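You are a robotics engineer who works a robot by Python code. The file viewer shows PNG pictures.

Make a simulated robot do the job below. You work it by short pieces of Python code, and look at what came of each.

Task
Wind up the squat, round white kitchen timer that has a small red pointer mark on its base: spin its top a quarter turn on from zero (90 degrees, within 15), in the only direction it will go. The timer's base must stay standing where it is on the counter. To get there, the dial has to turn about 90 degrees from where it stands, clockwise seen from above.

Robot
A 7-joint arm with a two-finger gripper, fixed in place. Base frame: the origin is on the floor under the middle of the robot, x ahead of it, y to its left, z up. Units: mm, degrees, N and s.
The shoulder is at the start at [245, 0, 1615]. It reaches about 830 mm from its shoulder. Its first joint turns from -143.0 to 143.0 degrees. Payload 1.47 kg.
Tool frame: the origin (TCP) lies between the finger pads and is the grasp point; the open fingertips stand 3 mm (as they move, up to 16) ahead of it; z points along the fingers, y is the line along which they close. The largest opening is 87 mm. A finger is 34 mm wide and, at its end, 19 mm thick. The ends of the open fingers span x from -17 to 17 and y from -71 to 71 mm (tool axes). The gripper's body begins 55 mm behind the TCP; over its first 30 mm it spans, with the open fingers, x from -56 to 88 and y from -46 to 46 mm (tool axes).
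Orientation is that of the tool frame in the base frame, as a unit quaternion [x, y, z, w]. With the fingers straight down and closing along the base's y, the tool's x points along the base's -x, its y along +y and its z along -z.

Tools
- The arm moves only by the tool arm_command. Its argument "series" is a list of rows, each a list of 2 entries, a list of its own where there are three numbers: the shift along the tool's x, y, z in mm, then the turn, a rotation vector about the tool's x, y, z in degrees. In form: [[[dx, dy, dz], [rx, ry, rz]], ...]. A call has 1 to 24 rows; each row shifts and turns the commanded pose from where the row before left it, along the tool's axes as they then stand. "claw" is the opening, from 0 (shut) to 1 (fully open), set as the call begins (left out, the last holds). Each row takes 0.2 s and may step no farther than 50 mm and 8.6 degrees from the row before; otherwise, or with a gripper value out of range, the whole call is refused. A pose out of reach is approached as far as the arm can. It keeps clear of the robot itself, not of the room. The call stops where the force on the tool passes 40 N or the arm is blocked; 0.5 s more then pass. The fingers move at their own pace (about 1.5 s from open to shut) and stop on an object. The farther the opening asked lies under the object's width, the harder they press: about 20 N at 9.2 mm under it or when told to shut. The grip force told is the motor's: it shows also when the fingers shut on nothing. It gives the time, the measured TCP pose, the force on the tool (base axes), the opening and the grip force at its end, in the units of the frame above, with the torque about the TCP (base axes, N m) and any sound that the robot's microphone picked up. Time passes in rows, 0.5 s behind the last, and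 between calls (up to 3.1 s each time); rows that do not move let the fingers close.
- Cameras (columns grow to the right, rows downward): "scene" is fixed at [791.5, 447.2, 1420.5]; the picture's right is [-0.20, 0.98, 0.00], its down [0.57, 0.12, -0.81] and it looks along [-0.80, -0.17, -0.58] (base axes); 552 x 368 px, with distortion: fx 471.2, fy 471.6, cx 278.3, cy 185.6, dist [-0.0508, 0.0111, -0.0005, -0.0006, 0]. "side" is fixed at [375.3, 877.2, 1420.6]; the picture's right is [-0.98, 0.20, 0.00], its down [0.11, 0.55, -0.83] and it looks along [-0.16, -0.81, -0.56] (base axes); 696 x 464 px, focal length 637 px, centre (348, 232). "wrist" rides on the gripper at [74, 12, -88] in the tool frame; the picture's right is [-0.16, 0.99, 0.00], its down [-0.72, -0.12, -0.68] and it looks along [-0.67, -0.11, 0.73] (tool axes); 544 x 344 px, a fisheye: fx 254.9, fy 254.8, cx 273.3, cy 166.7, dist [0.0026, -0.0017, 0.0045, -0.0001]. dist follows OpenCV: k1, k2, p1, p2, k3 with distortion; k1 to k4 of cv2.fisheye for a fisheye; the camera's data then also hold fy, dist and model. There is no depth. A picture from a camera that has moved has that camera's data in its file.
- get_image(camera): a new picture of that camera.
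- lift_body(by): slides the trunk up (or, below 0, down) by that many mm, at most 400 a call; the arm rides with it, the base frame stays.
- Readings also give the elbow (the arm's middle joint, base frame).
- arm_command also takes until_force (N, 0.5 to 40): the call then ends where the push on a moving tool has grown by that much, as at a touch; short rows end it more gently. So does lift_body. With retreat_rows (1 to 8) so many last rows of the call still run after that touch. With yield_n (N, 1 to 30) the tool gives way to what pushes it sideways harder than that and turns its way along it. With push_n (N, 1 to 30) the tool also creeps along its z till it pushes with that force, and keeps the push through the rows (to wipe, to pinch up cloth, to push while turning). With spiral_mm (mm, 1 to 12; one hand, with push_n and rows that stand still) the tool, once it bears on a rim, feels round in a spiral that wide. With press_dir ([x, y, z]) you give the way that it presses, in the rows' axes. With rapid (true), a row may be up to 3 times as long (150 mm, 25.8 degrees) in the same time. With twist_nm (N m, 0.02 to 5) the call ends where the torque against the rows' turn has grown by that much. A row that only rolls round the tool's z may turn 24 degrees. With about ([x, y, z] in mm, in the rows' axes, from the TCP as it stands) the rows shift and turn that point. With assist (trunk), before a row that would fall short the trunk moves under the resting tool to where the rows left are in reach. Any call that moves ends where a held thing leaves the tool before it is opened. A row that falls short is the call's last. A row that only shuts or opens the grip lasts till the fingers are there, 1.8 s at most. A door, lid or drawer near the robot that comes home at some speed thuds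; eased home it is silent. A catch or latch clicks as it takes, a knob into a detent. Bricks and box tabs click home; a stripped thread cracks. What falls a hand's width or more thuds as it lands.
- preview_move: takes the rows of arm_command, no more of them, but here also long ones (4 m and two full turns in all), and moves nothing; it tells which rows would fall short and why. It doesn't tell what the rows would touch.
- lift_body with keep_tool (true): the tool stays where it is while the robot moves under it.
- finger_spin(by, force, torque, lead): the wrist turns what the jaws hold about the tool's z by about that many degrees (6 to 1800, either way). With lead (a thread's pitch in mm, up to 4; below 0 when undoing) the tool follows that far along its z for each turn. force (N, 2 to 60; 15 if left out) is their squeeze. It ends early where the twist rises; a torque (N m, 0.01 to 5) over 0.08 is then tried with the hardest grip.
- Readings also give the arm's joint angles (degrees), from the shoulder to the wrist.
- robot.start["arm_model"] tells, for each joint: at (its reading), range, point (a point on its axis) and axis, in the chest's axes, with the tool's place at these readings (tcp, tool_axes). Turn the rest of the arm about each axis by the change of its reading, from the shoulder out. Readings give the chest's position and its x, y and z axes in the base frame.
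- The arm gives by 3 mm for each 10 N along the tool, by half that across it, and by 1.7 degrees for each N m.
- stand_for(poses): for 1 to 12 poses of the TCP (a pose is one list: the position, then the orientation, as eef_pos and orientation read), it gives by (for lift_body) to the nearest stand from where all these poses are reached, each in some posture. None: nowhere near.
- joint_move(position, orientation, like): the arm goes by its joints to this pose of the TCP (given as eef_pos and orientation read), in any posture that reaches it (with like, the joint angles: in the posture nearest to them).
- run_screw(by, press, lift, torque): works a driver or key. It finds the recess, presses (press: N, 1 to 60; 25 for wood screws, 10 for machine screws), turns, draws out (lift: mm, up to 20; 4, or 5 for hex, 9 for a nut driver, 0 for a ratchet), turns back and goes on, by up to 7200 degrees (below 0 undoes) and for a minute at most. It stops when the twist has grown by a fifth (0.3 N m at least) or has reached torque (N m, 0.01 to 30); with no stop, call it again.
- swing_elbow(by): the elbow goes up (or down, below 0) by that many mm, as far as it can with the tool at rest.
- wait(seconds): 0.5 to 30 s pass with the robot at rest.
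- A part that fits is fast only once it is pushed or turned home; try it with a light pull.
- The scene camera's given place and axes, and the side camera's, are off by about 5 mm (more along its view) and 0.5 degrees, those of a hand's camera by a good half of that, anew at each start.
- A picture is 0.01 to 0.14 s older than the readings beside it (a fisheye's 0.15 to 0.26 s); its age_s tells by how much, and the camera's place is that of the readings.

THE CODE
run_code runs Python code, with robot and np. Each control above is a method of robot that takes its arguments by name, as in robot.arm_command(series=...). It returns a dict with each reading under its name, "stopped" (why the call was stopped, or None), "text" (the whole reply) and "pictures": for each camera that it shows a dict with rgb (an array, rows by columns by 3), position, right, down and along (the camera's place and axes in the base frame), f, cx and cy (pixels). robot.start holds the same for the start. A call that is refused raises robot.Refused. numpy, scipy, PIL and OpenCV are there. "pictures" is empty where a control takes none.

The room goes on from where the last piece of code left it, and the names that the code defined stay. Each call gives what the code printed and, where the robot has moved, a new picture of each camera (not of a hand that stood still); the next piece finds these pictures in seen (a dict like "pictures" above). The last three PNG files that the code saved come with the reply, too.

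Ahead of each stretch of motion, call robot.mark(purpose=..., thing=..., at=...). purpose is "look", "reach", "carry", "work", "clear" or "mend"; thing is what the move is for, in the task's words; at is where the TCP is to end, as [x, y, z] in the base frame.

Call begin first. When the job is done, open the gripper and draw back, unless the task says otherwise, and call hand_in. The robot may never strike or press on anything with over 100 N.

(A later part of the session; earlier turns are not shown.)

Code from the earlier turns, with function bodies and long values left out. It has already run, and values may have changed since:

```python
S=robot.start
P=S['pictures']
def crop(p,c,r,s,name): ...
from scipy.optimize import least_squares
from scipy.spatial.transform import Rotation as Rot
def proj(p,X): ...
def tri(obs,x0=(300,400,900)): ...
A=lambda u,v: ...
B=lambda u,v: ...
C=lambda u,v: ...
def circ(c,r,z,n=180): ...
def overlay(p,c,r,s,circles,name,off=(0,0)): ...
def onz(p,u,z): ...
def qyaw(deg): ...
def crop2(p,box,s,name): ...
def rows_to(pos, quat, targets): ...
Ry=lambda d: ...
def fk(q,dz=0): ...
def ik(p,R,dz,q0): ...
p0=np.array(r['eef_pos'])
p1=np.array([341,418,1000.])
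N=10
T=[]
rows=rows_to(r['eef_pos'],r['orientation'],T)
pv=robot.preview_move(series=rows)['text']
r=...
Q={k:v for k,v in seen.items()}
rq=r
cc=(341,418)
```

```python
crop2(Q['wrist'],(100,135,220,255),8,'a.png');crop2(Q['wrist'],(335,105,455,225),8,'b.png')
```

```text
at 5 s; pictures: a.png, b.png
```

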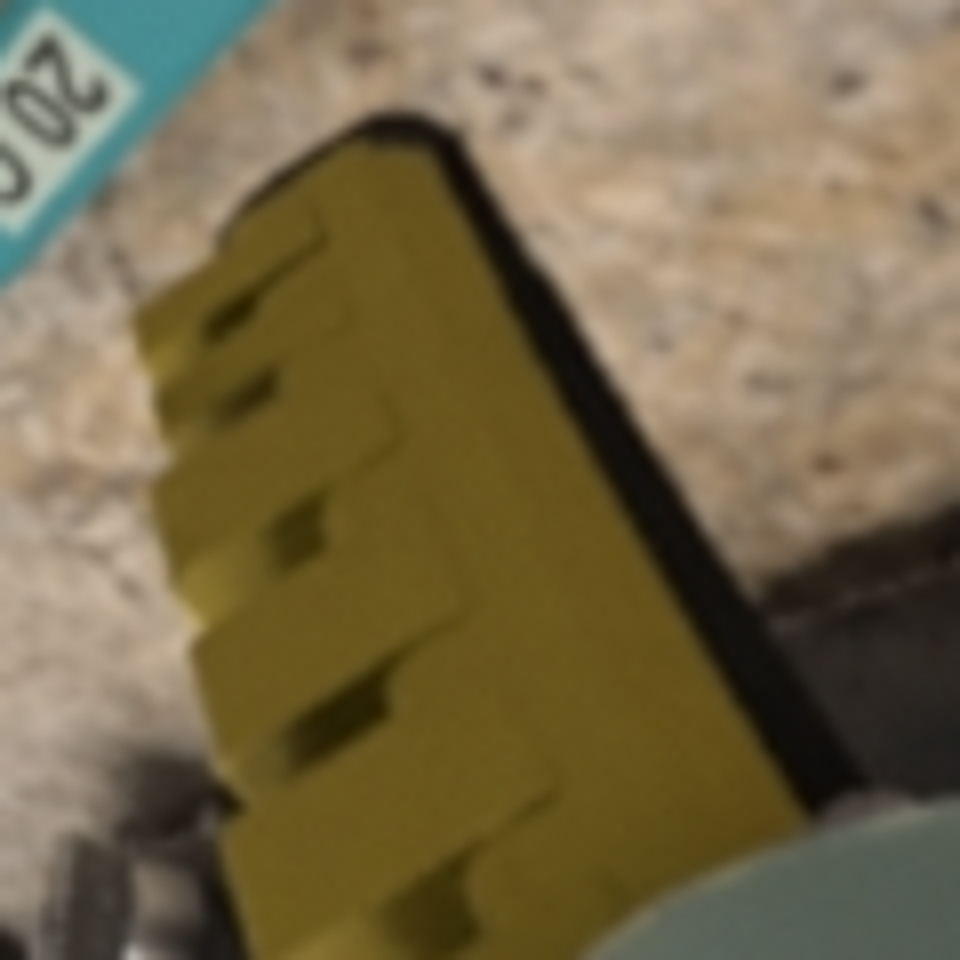

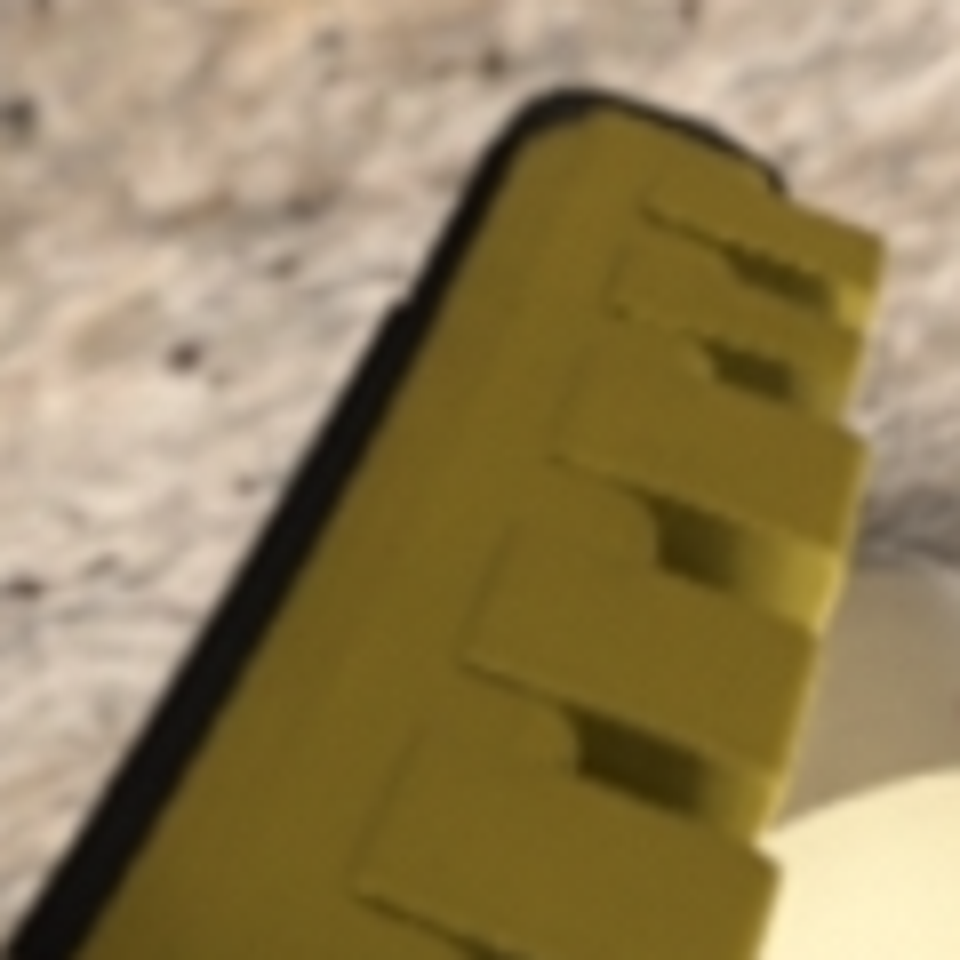

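```python
def U(o,s): return lambda u,v:np.array([o[0]+u/s-.5,o[1]+v/s-.5])
s0=U((205,0),8);d0=U((395,0),6);s1=U((255,200),7);d1=U((215,230),5);wa=U((100,135),8);wb=U((335,105),8);w1=U((213,30),7)
poses=[(np.array(S['eef_pos']),Rot.from_quat(S['orientation'])),(np.array(rq['eef_pos']),Rot.from_quat(rq['orientation']))]
PP=[P,Q]
fobs=[('scene',0,-1,-1,s0(82,457)),('scene',0,-1,1,s0(888,525)),('scene',0,1,1,s0(925,462)),
('side',0,-1,1,d0(462,681)),('side',0,1,1,d0(673,657)),
('scene',1,1,-1,s1(75,370)),('scene',1,-1,1,s1(902,342)),
('side',1,-1,1,d1(508,707)),('side',1,1,1,d1(665,625)),
('wrist',1,1,-1,wa(130,320)),('wrist',1,1,1,wb(888,240))]
def adj(p,e):
    Rm=np.array([p['right'],p['down'],p['along']]).T
    R2=Rm@Rot.from_rotvec(np.radians(e[3:])).as_matrix()
    q=dict(p);q['position']=p['position']+Rm@e[:3];q['right'],q['down'],q['along']=R2.T;return q
sil=[('wrist',1,[w1(*a) for a in [(490,885),(290,835),(700,820),(790,730),(843,570),(815,390),(760,295),(128,560),(160,700),(160,380)]]),
('side',1,[d1(*a) for a in [(250,660),(280,575),(340,532),(385,521)]]),
('scene',1,[s1(*a) for a in [(480,419),(380,450),(590,455),(648,560),(328,560)]])]
split=[('wrist',1,[w1(*a) for a in [(450,170),(330,205),(240,262),(620,182),(700,228)]]),
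('side',0,[B(*a) for a in [(440,625),(330,605),(240,562),(560,603),(640,562),(700,505)]]),
('scene',0,[A(*a) for a in [(430,535),(320,518),(240,475),(520,520),(580,480)]]),
('wrist',0,[C(*a) for a in [(350,195),(270,225),(210,285)]])]
bot=[('side',1,[d1(*a) for a in [(410,922),(320,895),(500,897)]]),('scene',1,[s1(*a) for a in [(490,830),(400,808),(570,803)]])]
from scipy.spatial import ConvexHull
def hd(uv,pts):
    E=ConvexHull(uv).equations;return (np.array(pts)@E[:,:2].T+E[:,2]).max(1)
def res(x):
    E={'scene':x[0:6],'side':x[6:12],'wrist':x[12:18]};a,b,c=x[18:21];cx,cy,R,zt,f,zs,zb=x[21:28]
    cam=lambda n,i:adj(PP[i][n],E[n]);o=[]
    for n,i,sx,sy,u in fobs: o+=list((proj(cam(n,i),poses[i][0]+poses[i][1].apply([sx*a,sy*b,c]))[0]-u)/0.7)
    body=np.vstack([circ((cx,cy),R-f+f*np.cos(t),zt-f+f*np.sin(t),90) for t in np.linspace(0,np.pi/2,8)]+[circ((cx,cy),R,zs,90)])
    for n,i,u in sil:o+=list(hd(proj(cam(n,i),body),u)/0.6)
    for n,i,u in split:o+=list(hd(proj(cam(n,i),circ((cx,cy),R,zs)),u)/0.6)
    for n,i,u in bot:o+=list(hd(proj(cam(n,i),circ((cx,cy),R,zb)),u)/0.8)
    for n,k in(('scene',1),('side',1),('wrist',.55)):o+=list(E[n]/(k*np.array([3.5,3.5,6,.35,.35,.35])))
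    o+=[(b-71)/.5,(a-17)/1]
    return np.array(o)
x0=np.r_[np.zeros(18),17,71,-11,343,423,31,963,8,939,906]
sol=least_squares(res,x0);x=sol.x
sd=np.sqrt(np.diag(np.linalg.inv(sol.jac.T@sol.jac)))
np.set_printoptions(suppress=True)
print(x[:18].round(2).reshape(3,6),x[18:].round(1),sd[18:].round(1),np.sqrt(np.mean(sol.fun**2)),sol.fun.round(1))
E={'scene':x[0:6],'side':x[6:12],'wrist':x[12:18]};cx,cy,R,zt,f,zs,zb=x[21:28]
# finger inner surface in tool frame
wc=adj(Q['wrist'],E['wrist'])
for u in (wa(455,130),wa(545,270),wa(865,780),wb(510,115),wb(392,312),wb(5,945),wa(400,110),wb(565,88)):
    print(least_squares(lambda v:proj(wc,poses[1][0]+poses[1][1].apply([13,v[0],v[1]]))[0]-u,(0,0)).x.round(1))
```

```text
[[ 2.36 -4.73 -3.69  0.49  0.27 -0.28]
 [-0.66 -0.68 -2.39 -0.1   0.07 -0.32]
 [ 0.1  -2.93 -1.64 -0.27  0.25  0.1 ]] [ 16.7  73.2 -15.3 337.5 422.5  30.1 977.8  19.4 945.1 914.6] [0.3 0.3 2.1 0.4 0.3 0.3 3.3 3.9 2.3 2.4] 0.9860809645172652 [ 0.3  0.1  0.1 -0.2 -2.  -0.5  0.4 -1.3 -0.3  0.5  0.8 -3.  -0.9  2.2
 -0.1 -0.2 -0.3  0.2  1.  -0.  -0.3 -0.3 -0.4  0.4 -0.2 -0.4 -1.4  0.7
 -0.3 -0.6  0.7 -0.2  0.8  1.3  0.7  0.2 -0.9  0.4 -0.7  0.7  1.2 -1.1
 -1.7 -1.   1.5  1.   0.1 -0.5  0.6  0.1  0.4  1.3 -0.8 -0.7 -0.2 -0.3
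 -0.5  0.8  1.2  0.7  0.2 -1.2  0.5  0.6  0.3 -0.5  0.7 -1.4 -0.6  1.4
  0.8 -0.8 -0.2 -0.2 -0.4 -0.3  0.2 -0.9  0.1 -1.5 -0.5 -1.4  1.3  0.5
  4.4 -0.3]
[-58.6   3. ]
[-47.  -11.6]
[-21.4 -45.8]
[58.7  3.6]
[ 45.3 -12.7]
[ 18.9 -46.5]
[-64.3   6.3]
[63.4  5.9]
at 5 s; pictures: none, as the robot has not moved
```

```python
def res(x):
    E={'scene':x[0:6],'side':x[6:12],'wrist':x[12:18]};a,b,c=x[18:21];cx,cy,R,zt,f,zs,zb,fz=x[21:29]
    cam=lambda n,i:adj(PP[i][n],E[n]);o=[]
    for n,i,sx,sy,u in fobs: o+=list((proj(cam(n,i),poses[i][0]+poses[i][1].apply([sx*a,sy*b,c]))[0]-u)/0.7)
    body=np.vstack([circ((cx,cy),R-f+f*np.cos(t),zt-fz+fz*np.sin(t),90) for t in np.linspace(0,np.pi/2,12)]+[circ((cx,cy),R,zs,90)])
    for n,i,u in sil:o+=list(hd(proj(cam(n,i),body),u)/0.6)
    for n,i,u in split:o+=list(hd(proj(cam(n,i),circ((cx,cy),R,zs)),u)/0.6)
    for n,i,u in bot:o+=list(hd(proj(cam(n,i),circ((cx,cy),R,zb)),u)/0.8)
    for n,k in(('scene',1),('side',1),('wrist',.55)):o+=list(E[n]/(k*np.array([3.5,3.5,6,.35,.35,.35])))
    o+=[(b-72)/5,(a-17)/1,(f-15)/8,(fz-9)/4]
    return np.array(o)
sol=least_squares(res,np.r_[x0,8]);x=sol.x
sd=np.sqrt(np.diag(np.linalg.inv(sol.jac.T@sol.jac)))
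print(x[:18].round(2).reshape(3,6),x[18:].round(1),sd[18:].round(1),np.sqrt(np.mean(sol.fun**2)),sol.fun.round(1))
E={'scene':x[0:6],'side':x[6:12],'wrist':x[12:18]};cx,cy,R,zt,f,zs,zb,fz=x[21:29]
wc=adj(Q['wrist'],E['wrist'])
for u in (wa(455,130),wa(545,270),wa(865,780),wb(510,115),wb(392,312),wb(5,945),wa(400,110),wb(565,88)):
    print(least_squares(lambda v:proj(wc,poses[1][0]+poses[1][1].apply([15,v[0],v[1]]))[0]-u,(0,0)).x.round(1))
CS=[circ((cx,cy),R-f+f*np.cos(t),zt-fz+fz*np.sin(t)) for t in np.linspace(0,np.pi/2,3)]+[circ((cx,cy),R,zs),circ((cx,cy),R,zb)]
overlay(wc,(283,100),70,7,CS,'c.png');overlay(adj(Q['side'],E['side']),(296,374),50,9,CS,'b.png');overlay(adj(Q['scene'],E['scene']),(324,289),40,10,CS,'a.png')
```

```text
[[ 2.16 -5.08 -5.06  0.41  0.3  -0.23]
 [ 1.12  0.31 -2.69 -0.11 -0.06 -0.3 ]
 [ 0.39 -3.18 -2.59 -0.16  0.18  0.08]] [ 16.6  74.5 -14.6 337.3 422.7  30.5 970.6   8.  943.9 913.4  13.8] [0.3 0.4 2.1 0.4 0.3 0.3 3.7 5.1 2.3 2.4 2.5] 0.7838071224692255 [-1.   0.5  1.1  0.2 -1.1 -0.   0.3 -1.2 -0.5  0.6 -0.5 -2.9  0.   1.6
  0.5 -0.1  0.1  0.5  0.5  0.2 -0.1 -0.1  0.3  0.6  0.  -0.5 -1.4  0.7
 -0.3 -0.5  0.6  0.   0.4  0.5  0.4  0.2 -0.9 -0.1 -1.   0.3  0.9 -1.
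 -1.5 -0.7  1.6  1.1  0.2 -0.5  0.6  0.1  0.3  1.  -0.8 -0.7 -0.2 -0.2
 -0.5  0.7  1.   0.4  0.2 -1.2  0.4  0.7  0.3 -0.5  0.6 -1.5 -0.8  1.2
  0.8 -0.7  0.3  0.1 -0.4 -0.3 -0.2 -0.8  0.2 -1.7 -0.8 -0.9  0.9  0.4
  0.5 -0.4 -0.9  1.2]
[-57.3   1.1]
[-45.7 -13.3]
[-20.5 -47. ]
[58.2  1.7]
[ 45.  -14.3]
[ 19.1 -47.7]
[-62.8   4.4]
[62.8  4. ]
at 5 s; pictures: c.png, b.png, a.png
```

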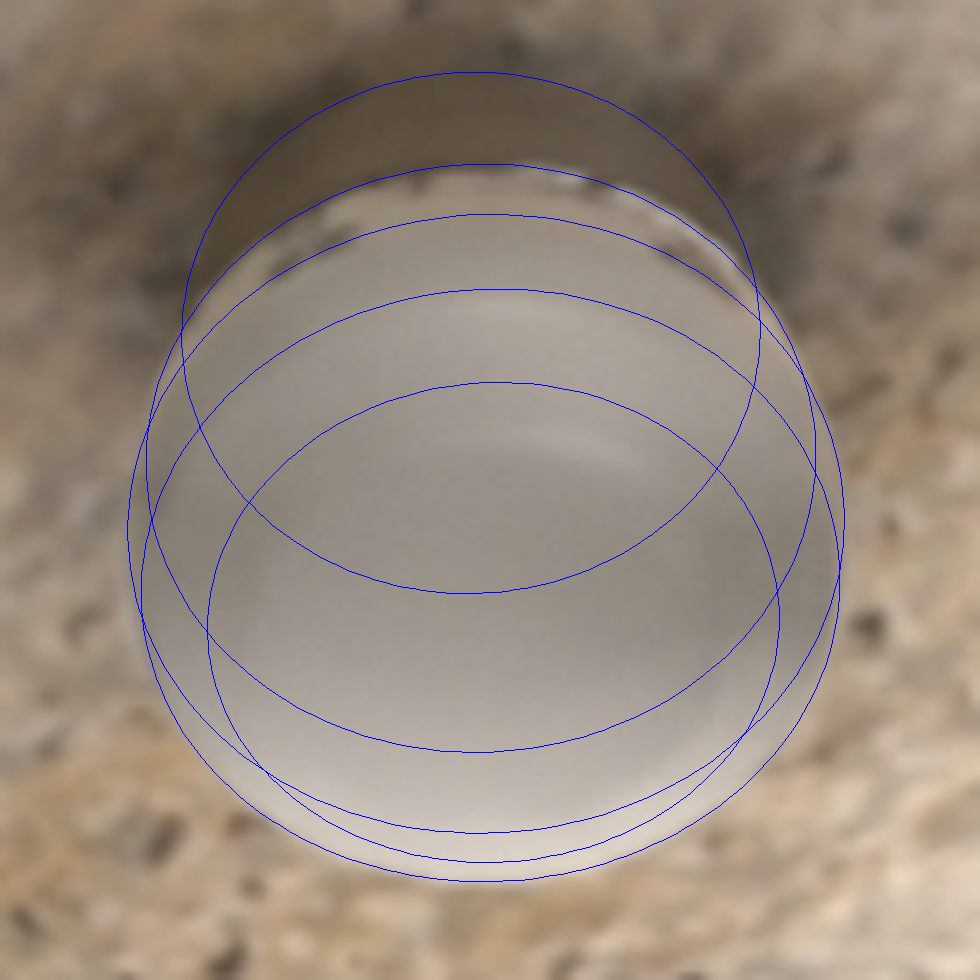

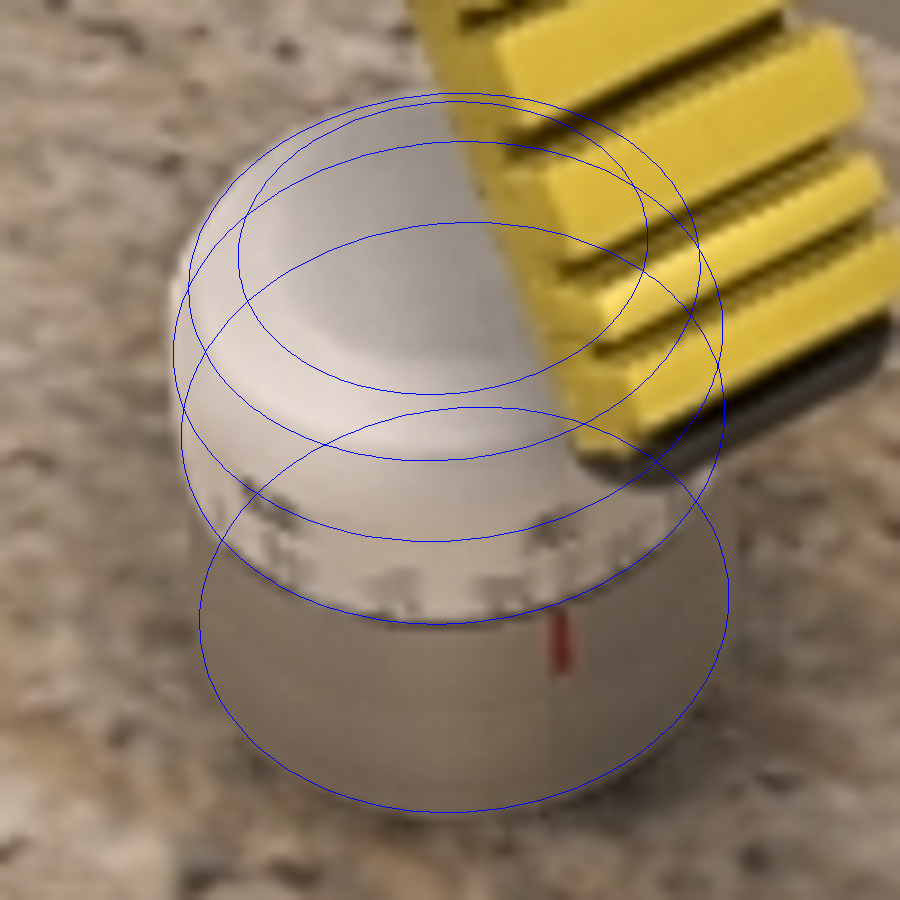

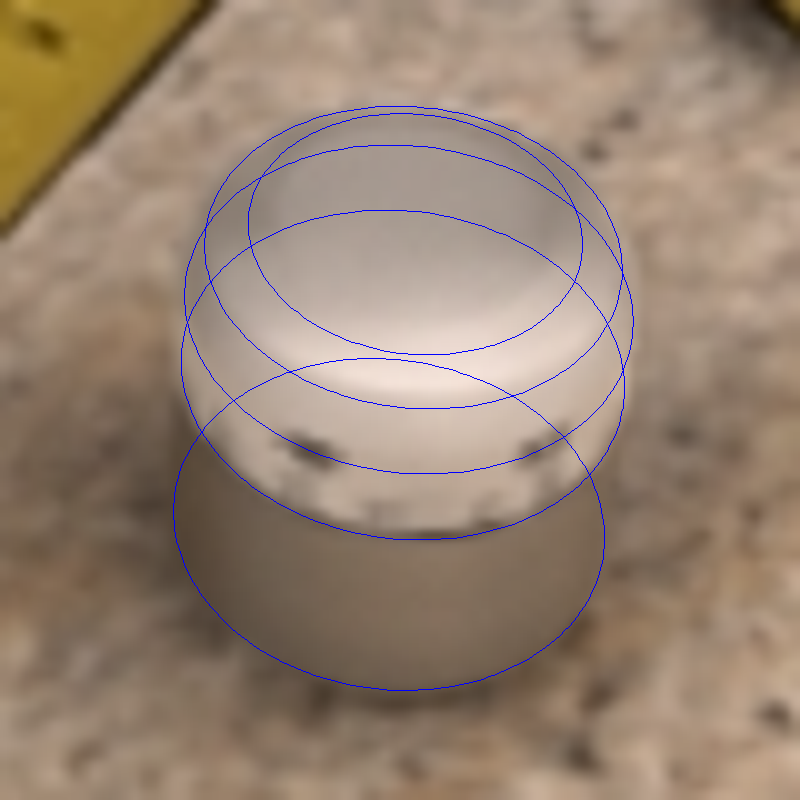

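```python
G=np.array([337.3,422.7,958.])
robot.mark(purpose="reach",thing="kitchen timer's top",at=G.tolist())
p0=np.array(r['eef_pos']);T=[]
for s,h in ((.4,.15),(.8,.45),(1,.75),(1,.93),(1,1)):
    p=p0+(G-p0)*s;p[2]=p0[2]+(G[2]-p0[2])*h;T.append((p,Ry(25)))
r=robot.arm_command(series=rows_to(r['eef_pos'],r['orientation'],T));print(r['text'])
```

```text
t: 6.9
eef_pos: [336.1, 419.7, 959.5]
orientation: [-0.22, 0.975, -0.002, -0.003]
wrist_force: [-0.6, -0.1, 0.1]
moment: [-0.01, 0.02, 0.03]
grip_width: 86.8
grasp_force: 0.0
joint angles: [-40.2, 15.9, -25.7, 9.3, -31.9, -32.3, 53.5]
elbow: [309.3, 259.2, 1188.6]
joints allow a turn about the tool's z of: [120.0, -240.0]
trunk travel left (down, up): [-755.0, 485.0]
chest position: [-0.2, -0.5, 1379.3]
chest axes: [[1.0, 0.0, 0.0], [0.0, 1.0, 0.0], [0.0, 0.0, 1.0]]
at 7 s; pictures: scene, wrist, side
```

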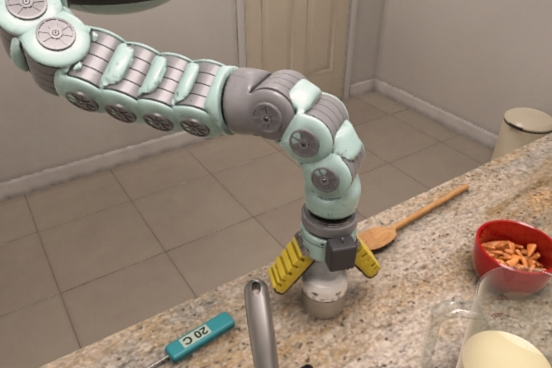

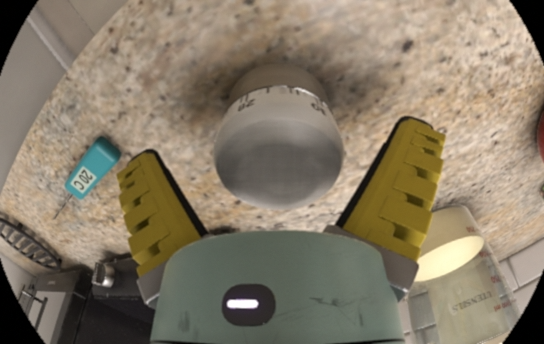

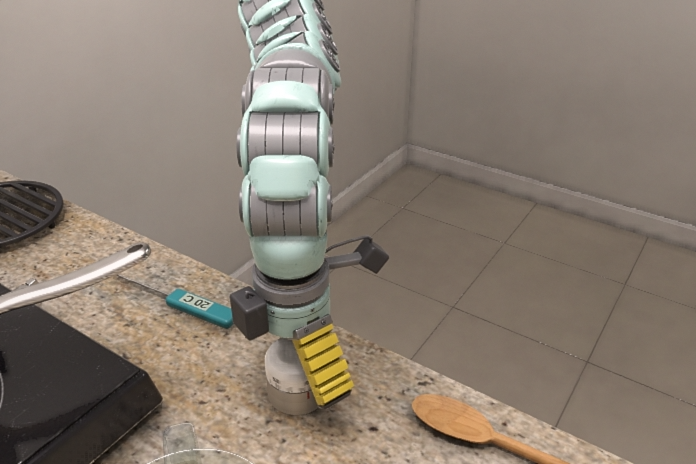

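```python
Q2=dict(seen);r2=r
g=robot.get_image(camera='wrist');print(g['text'],g['pictures']['wrist']['position'],Q2['wrist']['position'])
overlay(adj(Q2['wrist'],E['wrist']),(279,135),80,6,CS,'c.png');crop(Q2['wrist'],(279,135),80,6,'a.png')
```

```text
taken [ 265.   398.8 1049.6] [ 265.   398.8 1049.6]
at 7 s; pictures: c.png, a.png
```

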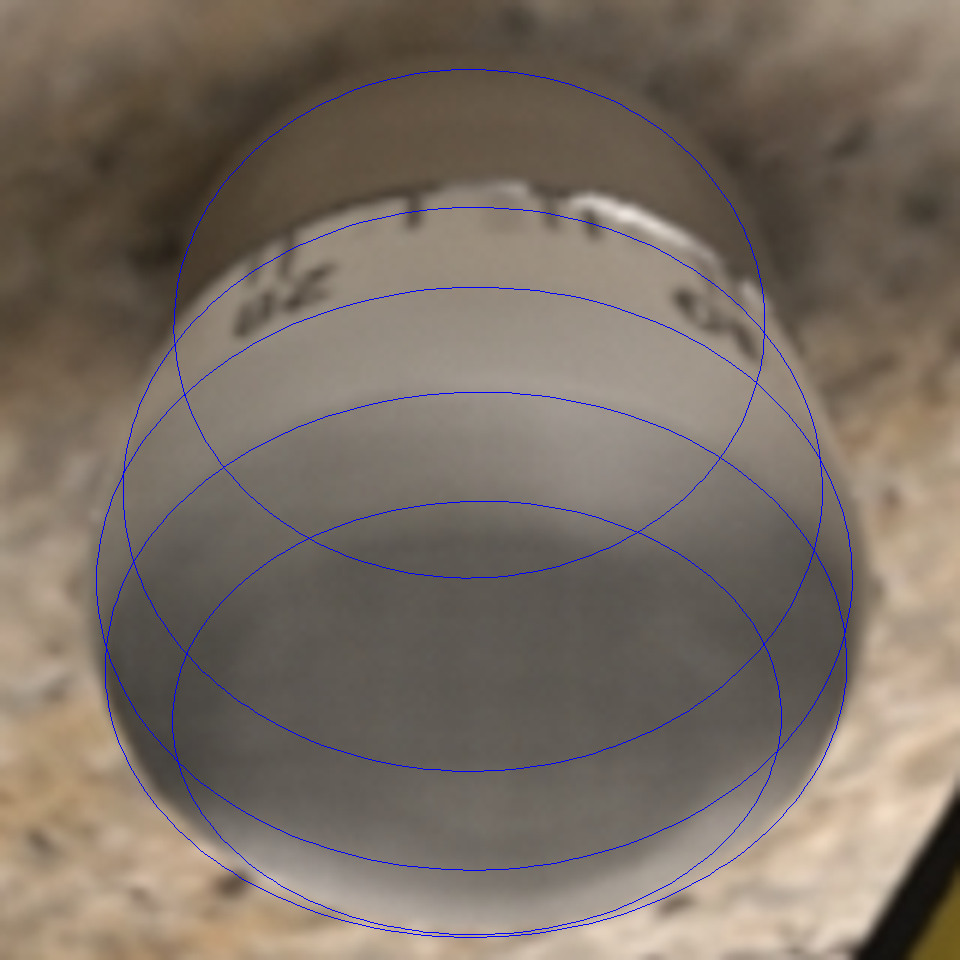

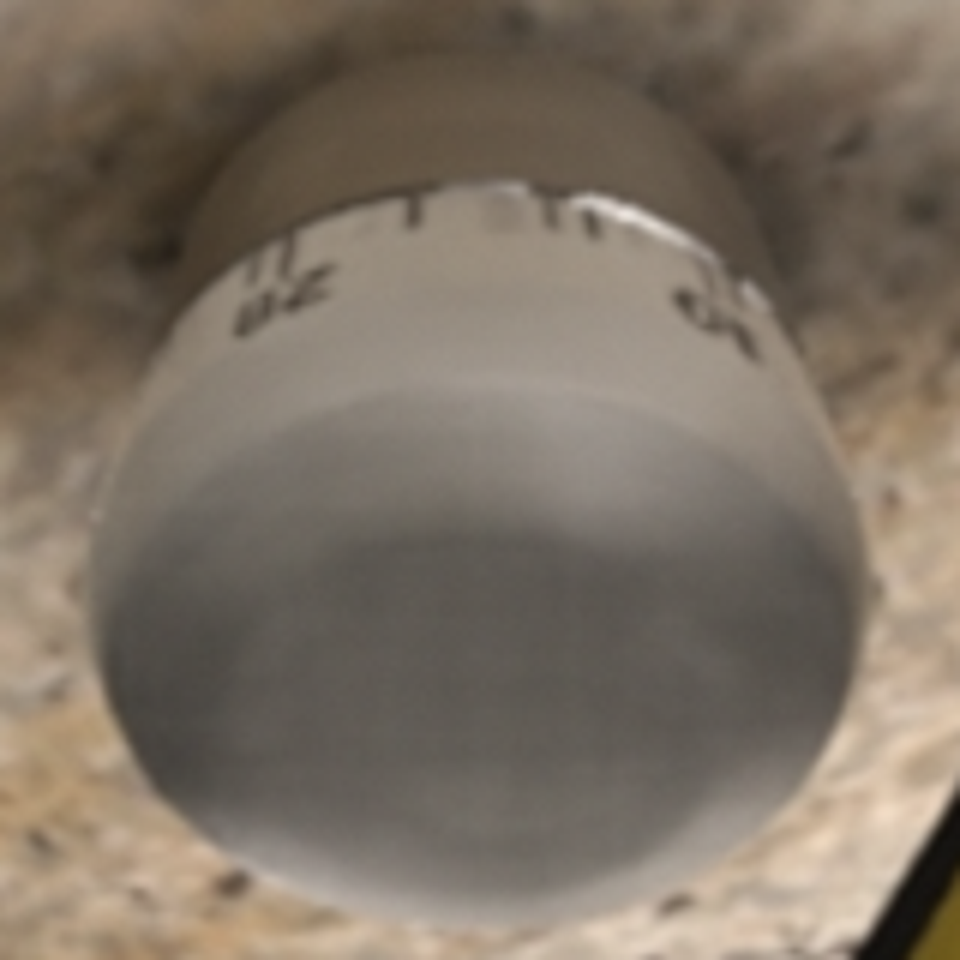

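```python
w2=U((199,55),6);PP=[P,Q,Q2]
sil.append(('wrist',2,[w2(*a) for a in [(480,928),(300,893),(170,805),(105,700),(87,590),(866,570),(852,700),(800,790),(640,890),(830,440),(120,430)]]))
split.append(('wrist',2,[w2(*a) for a in [(490,180),(400,192),(300,225),(220,280),(600,192),(700,240)]]))
bot.append(('wrist',2,[w2(*a) for a in [(480,48),(290,115),(670,115)]]))
sol=least_squares(res,x);x=sol.x
sd=np.sqrt(np.diag(np.linalg.inv(sol.jac.T@sol.jac)))
print(x[:18].round(2).reshape(3,6),x[18:].round(1),sd[18:].round(1),np.sqrt(np.mean(sol.fun**2)))
E={'scene':x[0:6],'side':x[6:12],'wrist':x[12:18]};cx,cy,R,zt,f,zs,zb,fz=x[21:29]
def az(p,u,c=None):
    c=c if c is not None else (cx,cy)
    a0=np.arctan2(p['position'][1]-c[1],p['position'][0]-c[0])
    s=least_squares(lambda v:proj(p,[c[0]+R*np.cos(v[0]),c[1]+R*np.sin(v[0]),v[1]])[0]-np.array(u),(a0,zs)).x
    return round(np.degrees(s[0])%360,1),round(s[1],1)
sc=adj(P['side'],E['side']);wc=adj(Q2['wrist'],E['wrist']);ec=adj(P['scene'],E['scene'])
print('red',az(sc,B(560,643)),'0',az(sc,B(552,528)),'50',az(sc,B(270,505)),'10',az(wc,w2(718,320)),'20',az(wc,w2(285,302)),'30',az(ec,A(310,450)),'40',az(ec,A(543,447)))
```

```text
[[ 1.81 -5.81 -7.05  0.24  0.31 -0.14]
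 [ 1.27 -0.85 -3.39 -0.38 -0.04 -0.4 ]
 [-0.03 -2.72 -2.74  0.51  0.26  0.11]] [ 16.6  75.3 -13.4 336.4 422.4  31.  965.3   4.8 940.5 909.4   8.4] [0.3 0.3 2.  0.4 0.3 0.2 2.8 3.6 2.2 2.3 1.6] 1.1865404577251821
red (np.float64(103.5), np.float64(934.6)) 0 (np.float64(102.9), np.float64(953.0)) 50 (np.float64(43.1), np.float64(952.9)) 10 (np.float64(162.7), np.float64(952.2)) 20 (np.float64(223.4), np.float64(953.3)) 30 (np.float64(342.5), np.float64(954.1)) 40 (np.float64(42.5), np.float64(954.2))
at 7 s; pictures: none, as the robot has not moved
```

```python
G=np.array([336.6,422.0,956.5])
robot.mark(purpose="reach",thing="kitchen timer's top",at=G.tolist())
Rc=Rot.from_quat(r['orientation']);d=Rc.inv().apply(G-np.array(r['eef_pos']))
Z=[[0,0,0],[0,0,0]]
r=robot.arm_command(series=[[d.tolist(),[0,0,0]]]+[Z]*5,claw=0);print(r['text'])
```

```text
t: 8.4
eef_pos: [338.4, 422.8, 957.0]
orientation: [-0.215, 0.977, -0.002, -0.002]
wrist_force: [-0.4, 0.2, 0.0]
mean force: [-0.09, -0.09, -0.07]
moment: [0.01, -0.02, 0.05]
grip_width: 59.9
grasp_force: 17.6
joint angles: [-40.6, 16.4, -25.0, 8.7, -30.0, -31.7, 54.8]
elbow: [309.6, 264.6, 1192.8]
joints allow a turn about the tool's z of: [120.0, -240.0]
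trunk travel left (down, up): [-755.0, 485.0]
chest position: [-0.2, -0.5, 1379.3]
chest axes: [[1.0, 0.0, 0.0], [0.0, 1.0, 0.0], [0.0, 0.0, 1.0]]
at 8 s; pictures: scene, wrist, side
```

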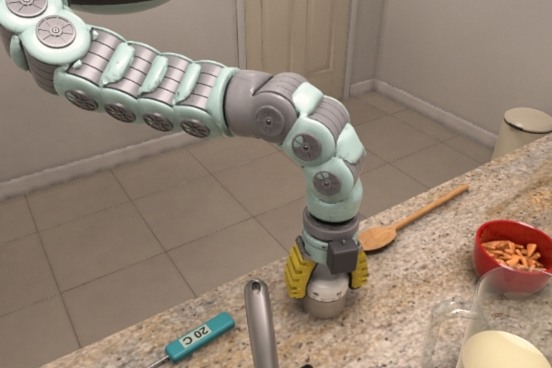

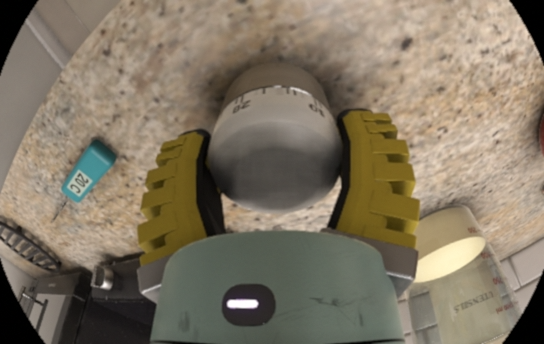

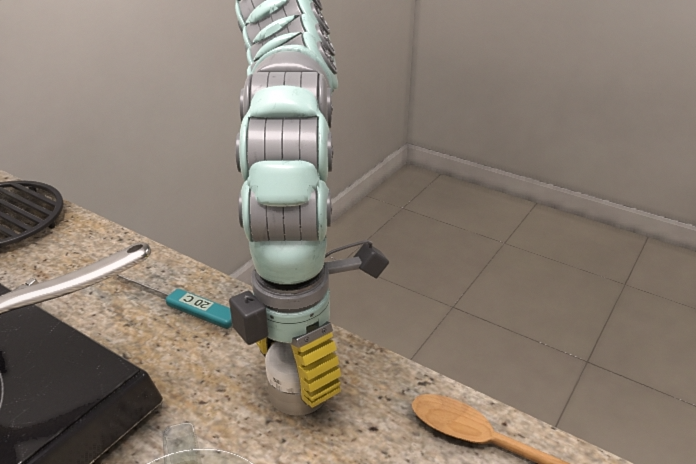

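```python
Q3=dict(seen);r3=r
crop(Q3['scene'],(324,285),50,9,'a.png');crop(Q3['side'],(300,374),55,8,'b.png')
CS=[circ((cx,cy),R,zs),circ((cx,cy),R,zb),circ((cx,cy),R-1.4,zt-2.4)]
overlay(adj(Q3['wrist'],E['wrist']),(277,145),110,5,CS,'c.png')
```

```text
at 8 s; pictures: a.png, b.png, c.png
```

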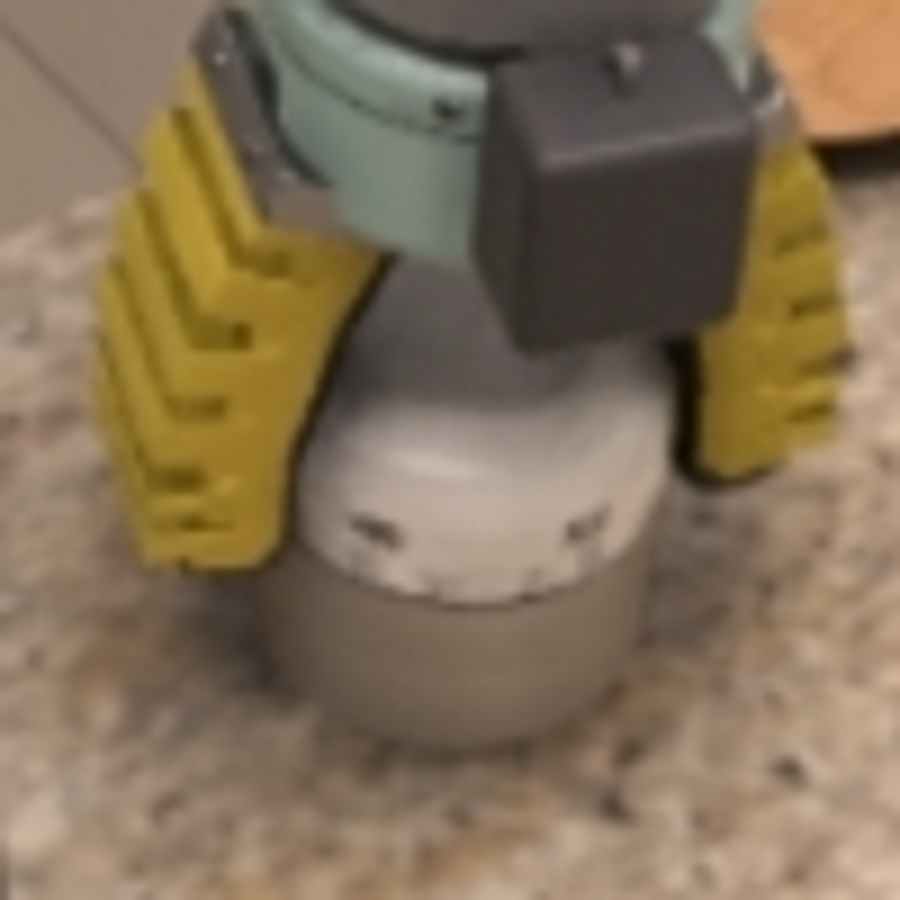

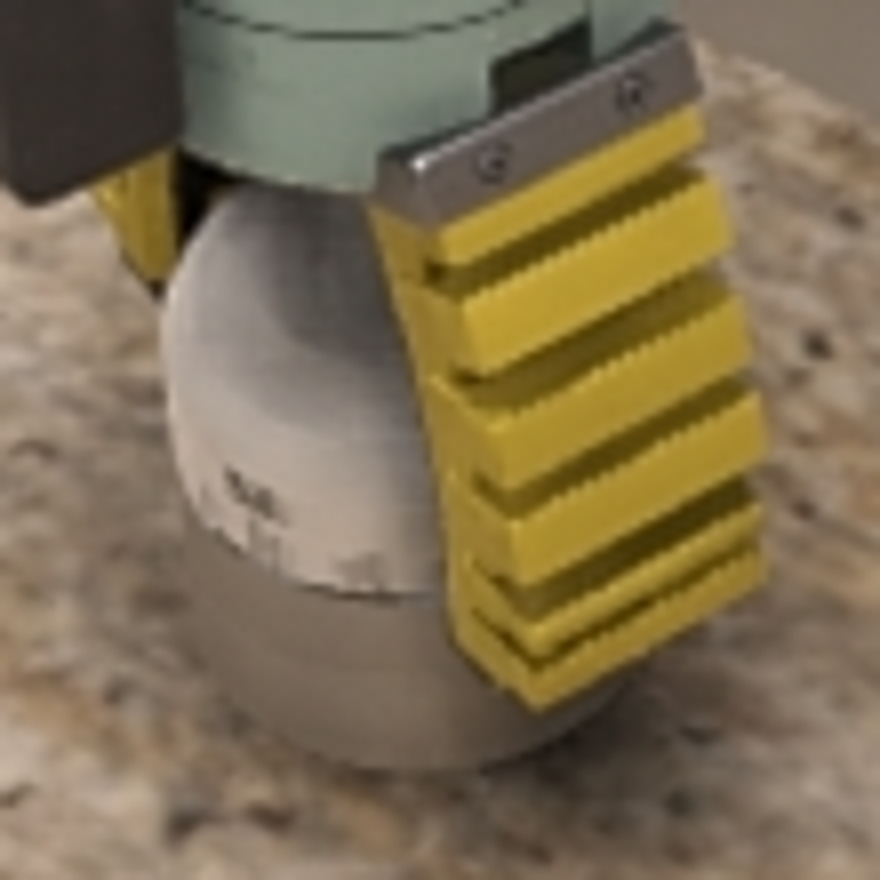

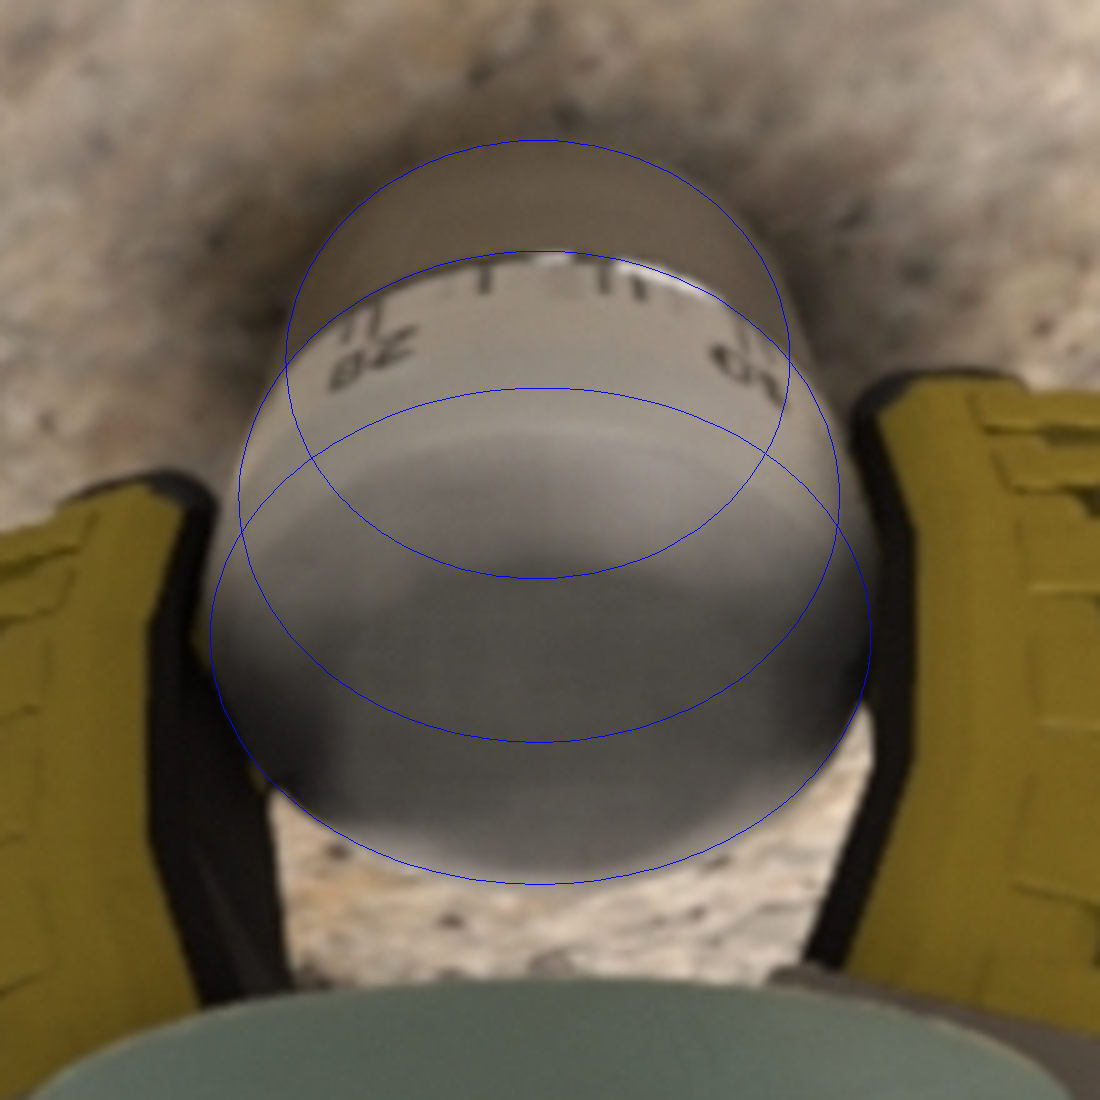

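```python
w3=U((167,35),5);wc=adj(Q3['wrist'],E['wrist']);p3=np.array(r['eef_pos']);R3=Rot.from_quat(r['orientation'])
for u in [(850,425),(870,385),(920,368),(1000,372),(880,545),(875,760),(215,505),(165,468),(170,640)]:
    print(u,[least_squares(lambda v:proj(wc,p3+R3.apply([xx,v[0],v[1]]))[0]-w3(*u),(0,0)).x.round(1) for xx in (13,15)])
print('axis in tool',R3.inv().apply(np.array([cx,cy,zs])-p3))
print(robot.preview_move(series=[[[0,0,0],[0,0,92]]])['text'])
```

```text
(850, 425) [array([31.8, 12.2]), array([31.1,  9.1])]
(870, 385) [array([35.2, 19. ]), array([34.5, 15.7])]
(920, 368) [array([41. , 21.4]), array([40.1, 18. ])]
(1000, 372) [array([48.9, 19.2]), array([47.7, 15.9])]
(880, 545) [array([30.5, -6.4]), array([29.9, -8.9])]
(875, 760) [array([ 25.2, -29.9]), array([ 24.8, -31.7])]
(215, 505) [array([-30.3,  12.8]), array([-29. ,   9.8])]
(165, 468) [array([-37.8,  21.6]), array([-36.3,  18.2])]
(170, 640) [array([-30.5,  -7.3]), array([-29.3,  -9.8])]
axis in tool [ 1.87947021  0.54064316 16.49570083]
every row is in reach
at 8 s; pictures: scene, wrist, side
```

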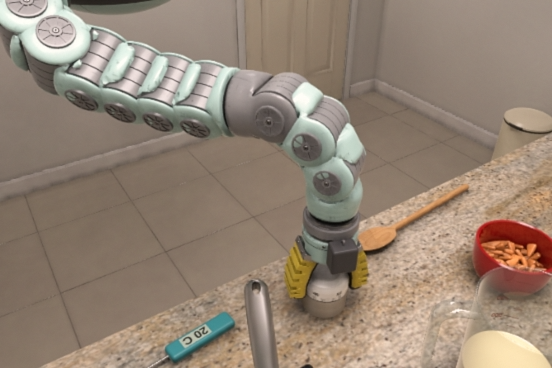

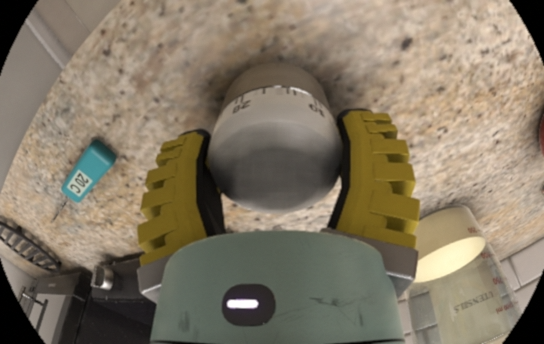

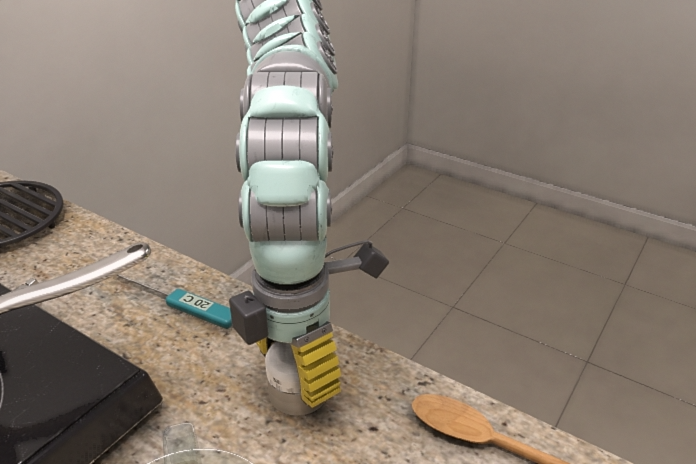

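```python
robot.mark(purpose="work",thing="kitchen timer's top",at=[337,421,956])
rows=[Z]*4+[[[0,0,0],[0,0,a]] for a in (3,6,7.5,7.5,7.5,7.5,6)]
r=robot.arm_command(series=rows,push_n=12,about=[1.6,0.4,0]);print(r['text'])
g={k:robot.get_image(camera=k)['pictures'][k] for k in('scene','side','wrist')}
crop(g['scene'],(324,285),50,9,'a.png');crop(g['side'],(300,374),55,8,'b.png');crop(g['wrist'],(277,145),110,5,'c.png')
```

```text
t: 11.2
eef_pos: [338.4, 421.6, 953.5]
orientation: [0.173, 0.985, 0.0, -0.002]
wrist_force: [-0.8, -2.5, 10.8]
moment: [-0.06, 0.03, 0.01]
grip_width: 60.4
grasp_force: 17.5
joint angles: [-50.3, 15.4, -19.8, 11.8, -26.3, -33.2, 96.1]
elbow: [297.8, 263.5, 1176.2]
joints allow a turn about the tool's z of: [70.0, -280.0]
trunk travel left (down, up): [-755.0, 485.0]
chest position: [0.1, -0.2, 1379.3]
chest axes: [[1.0, 0.0, 0.0005], [0.0, 1.0, 0.0006], [-0.0005, -0.0006, 1.0]]
at 11 s; pictures: scene, wrist, side, a.png, b.png, c.png
```

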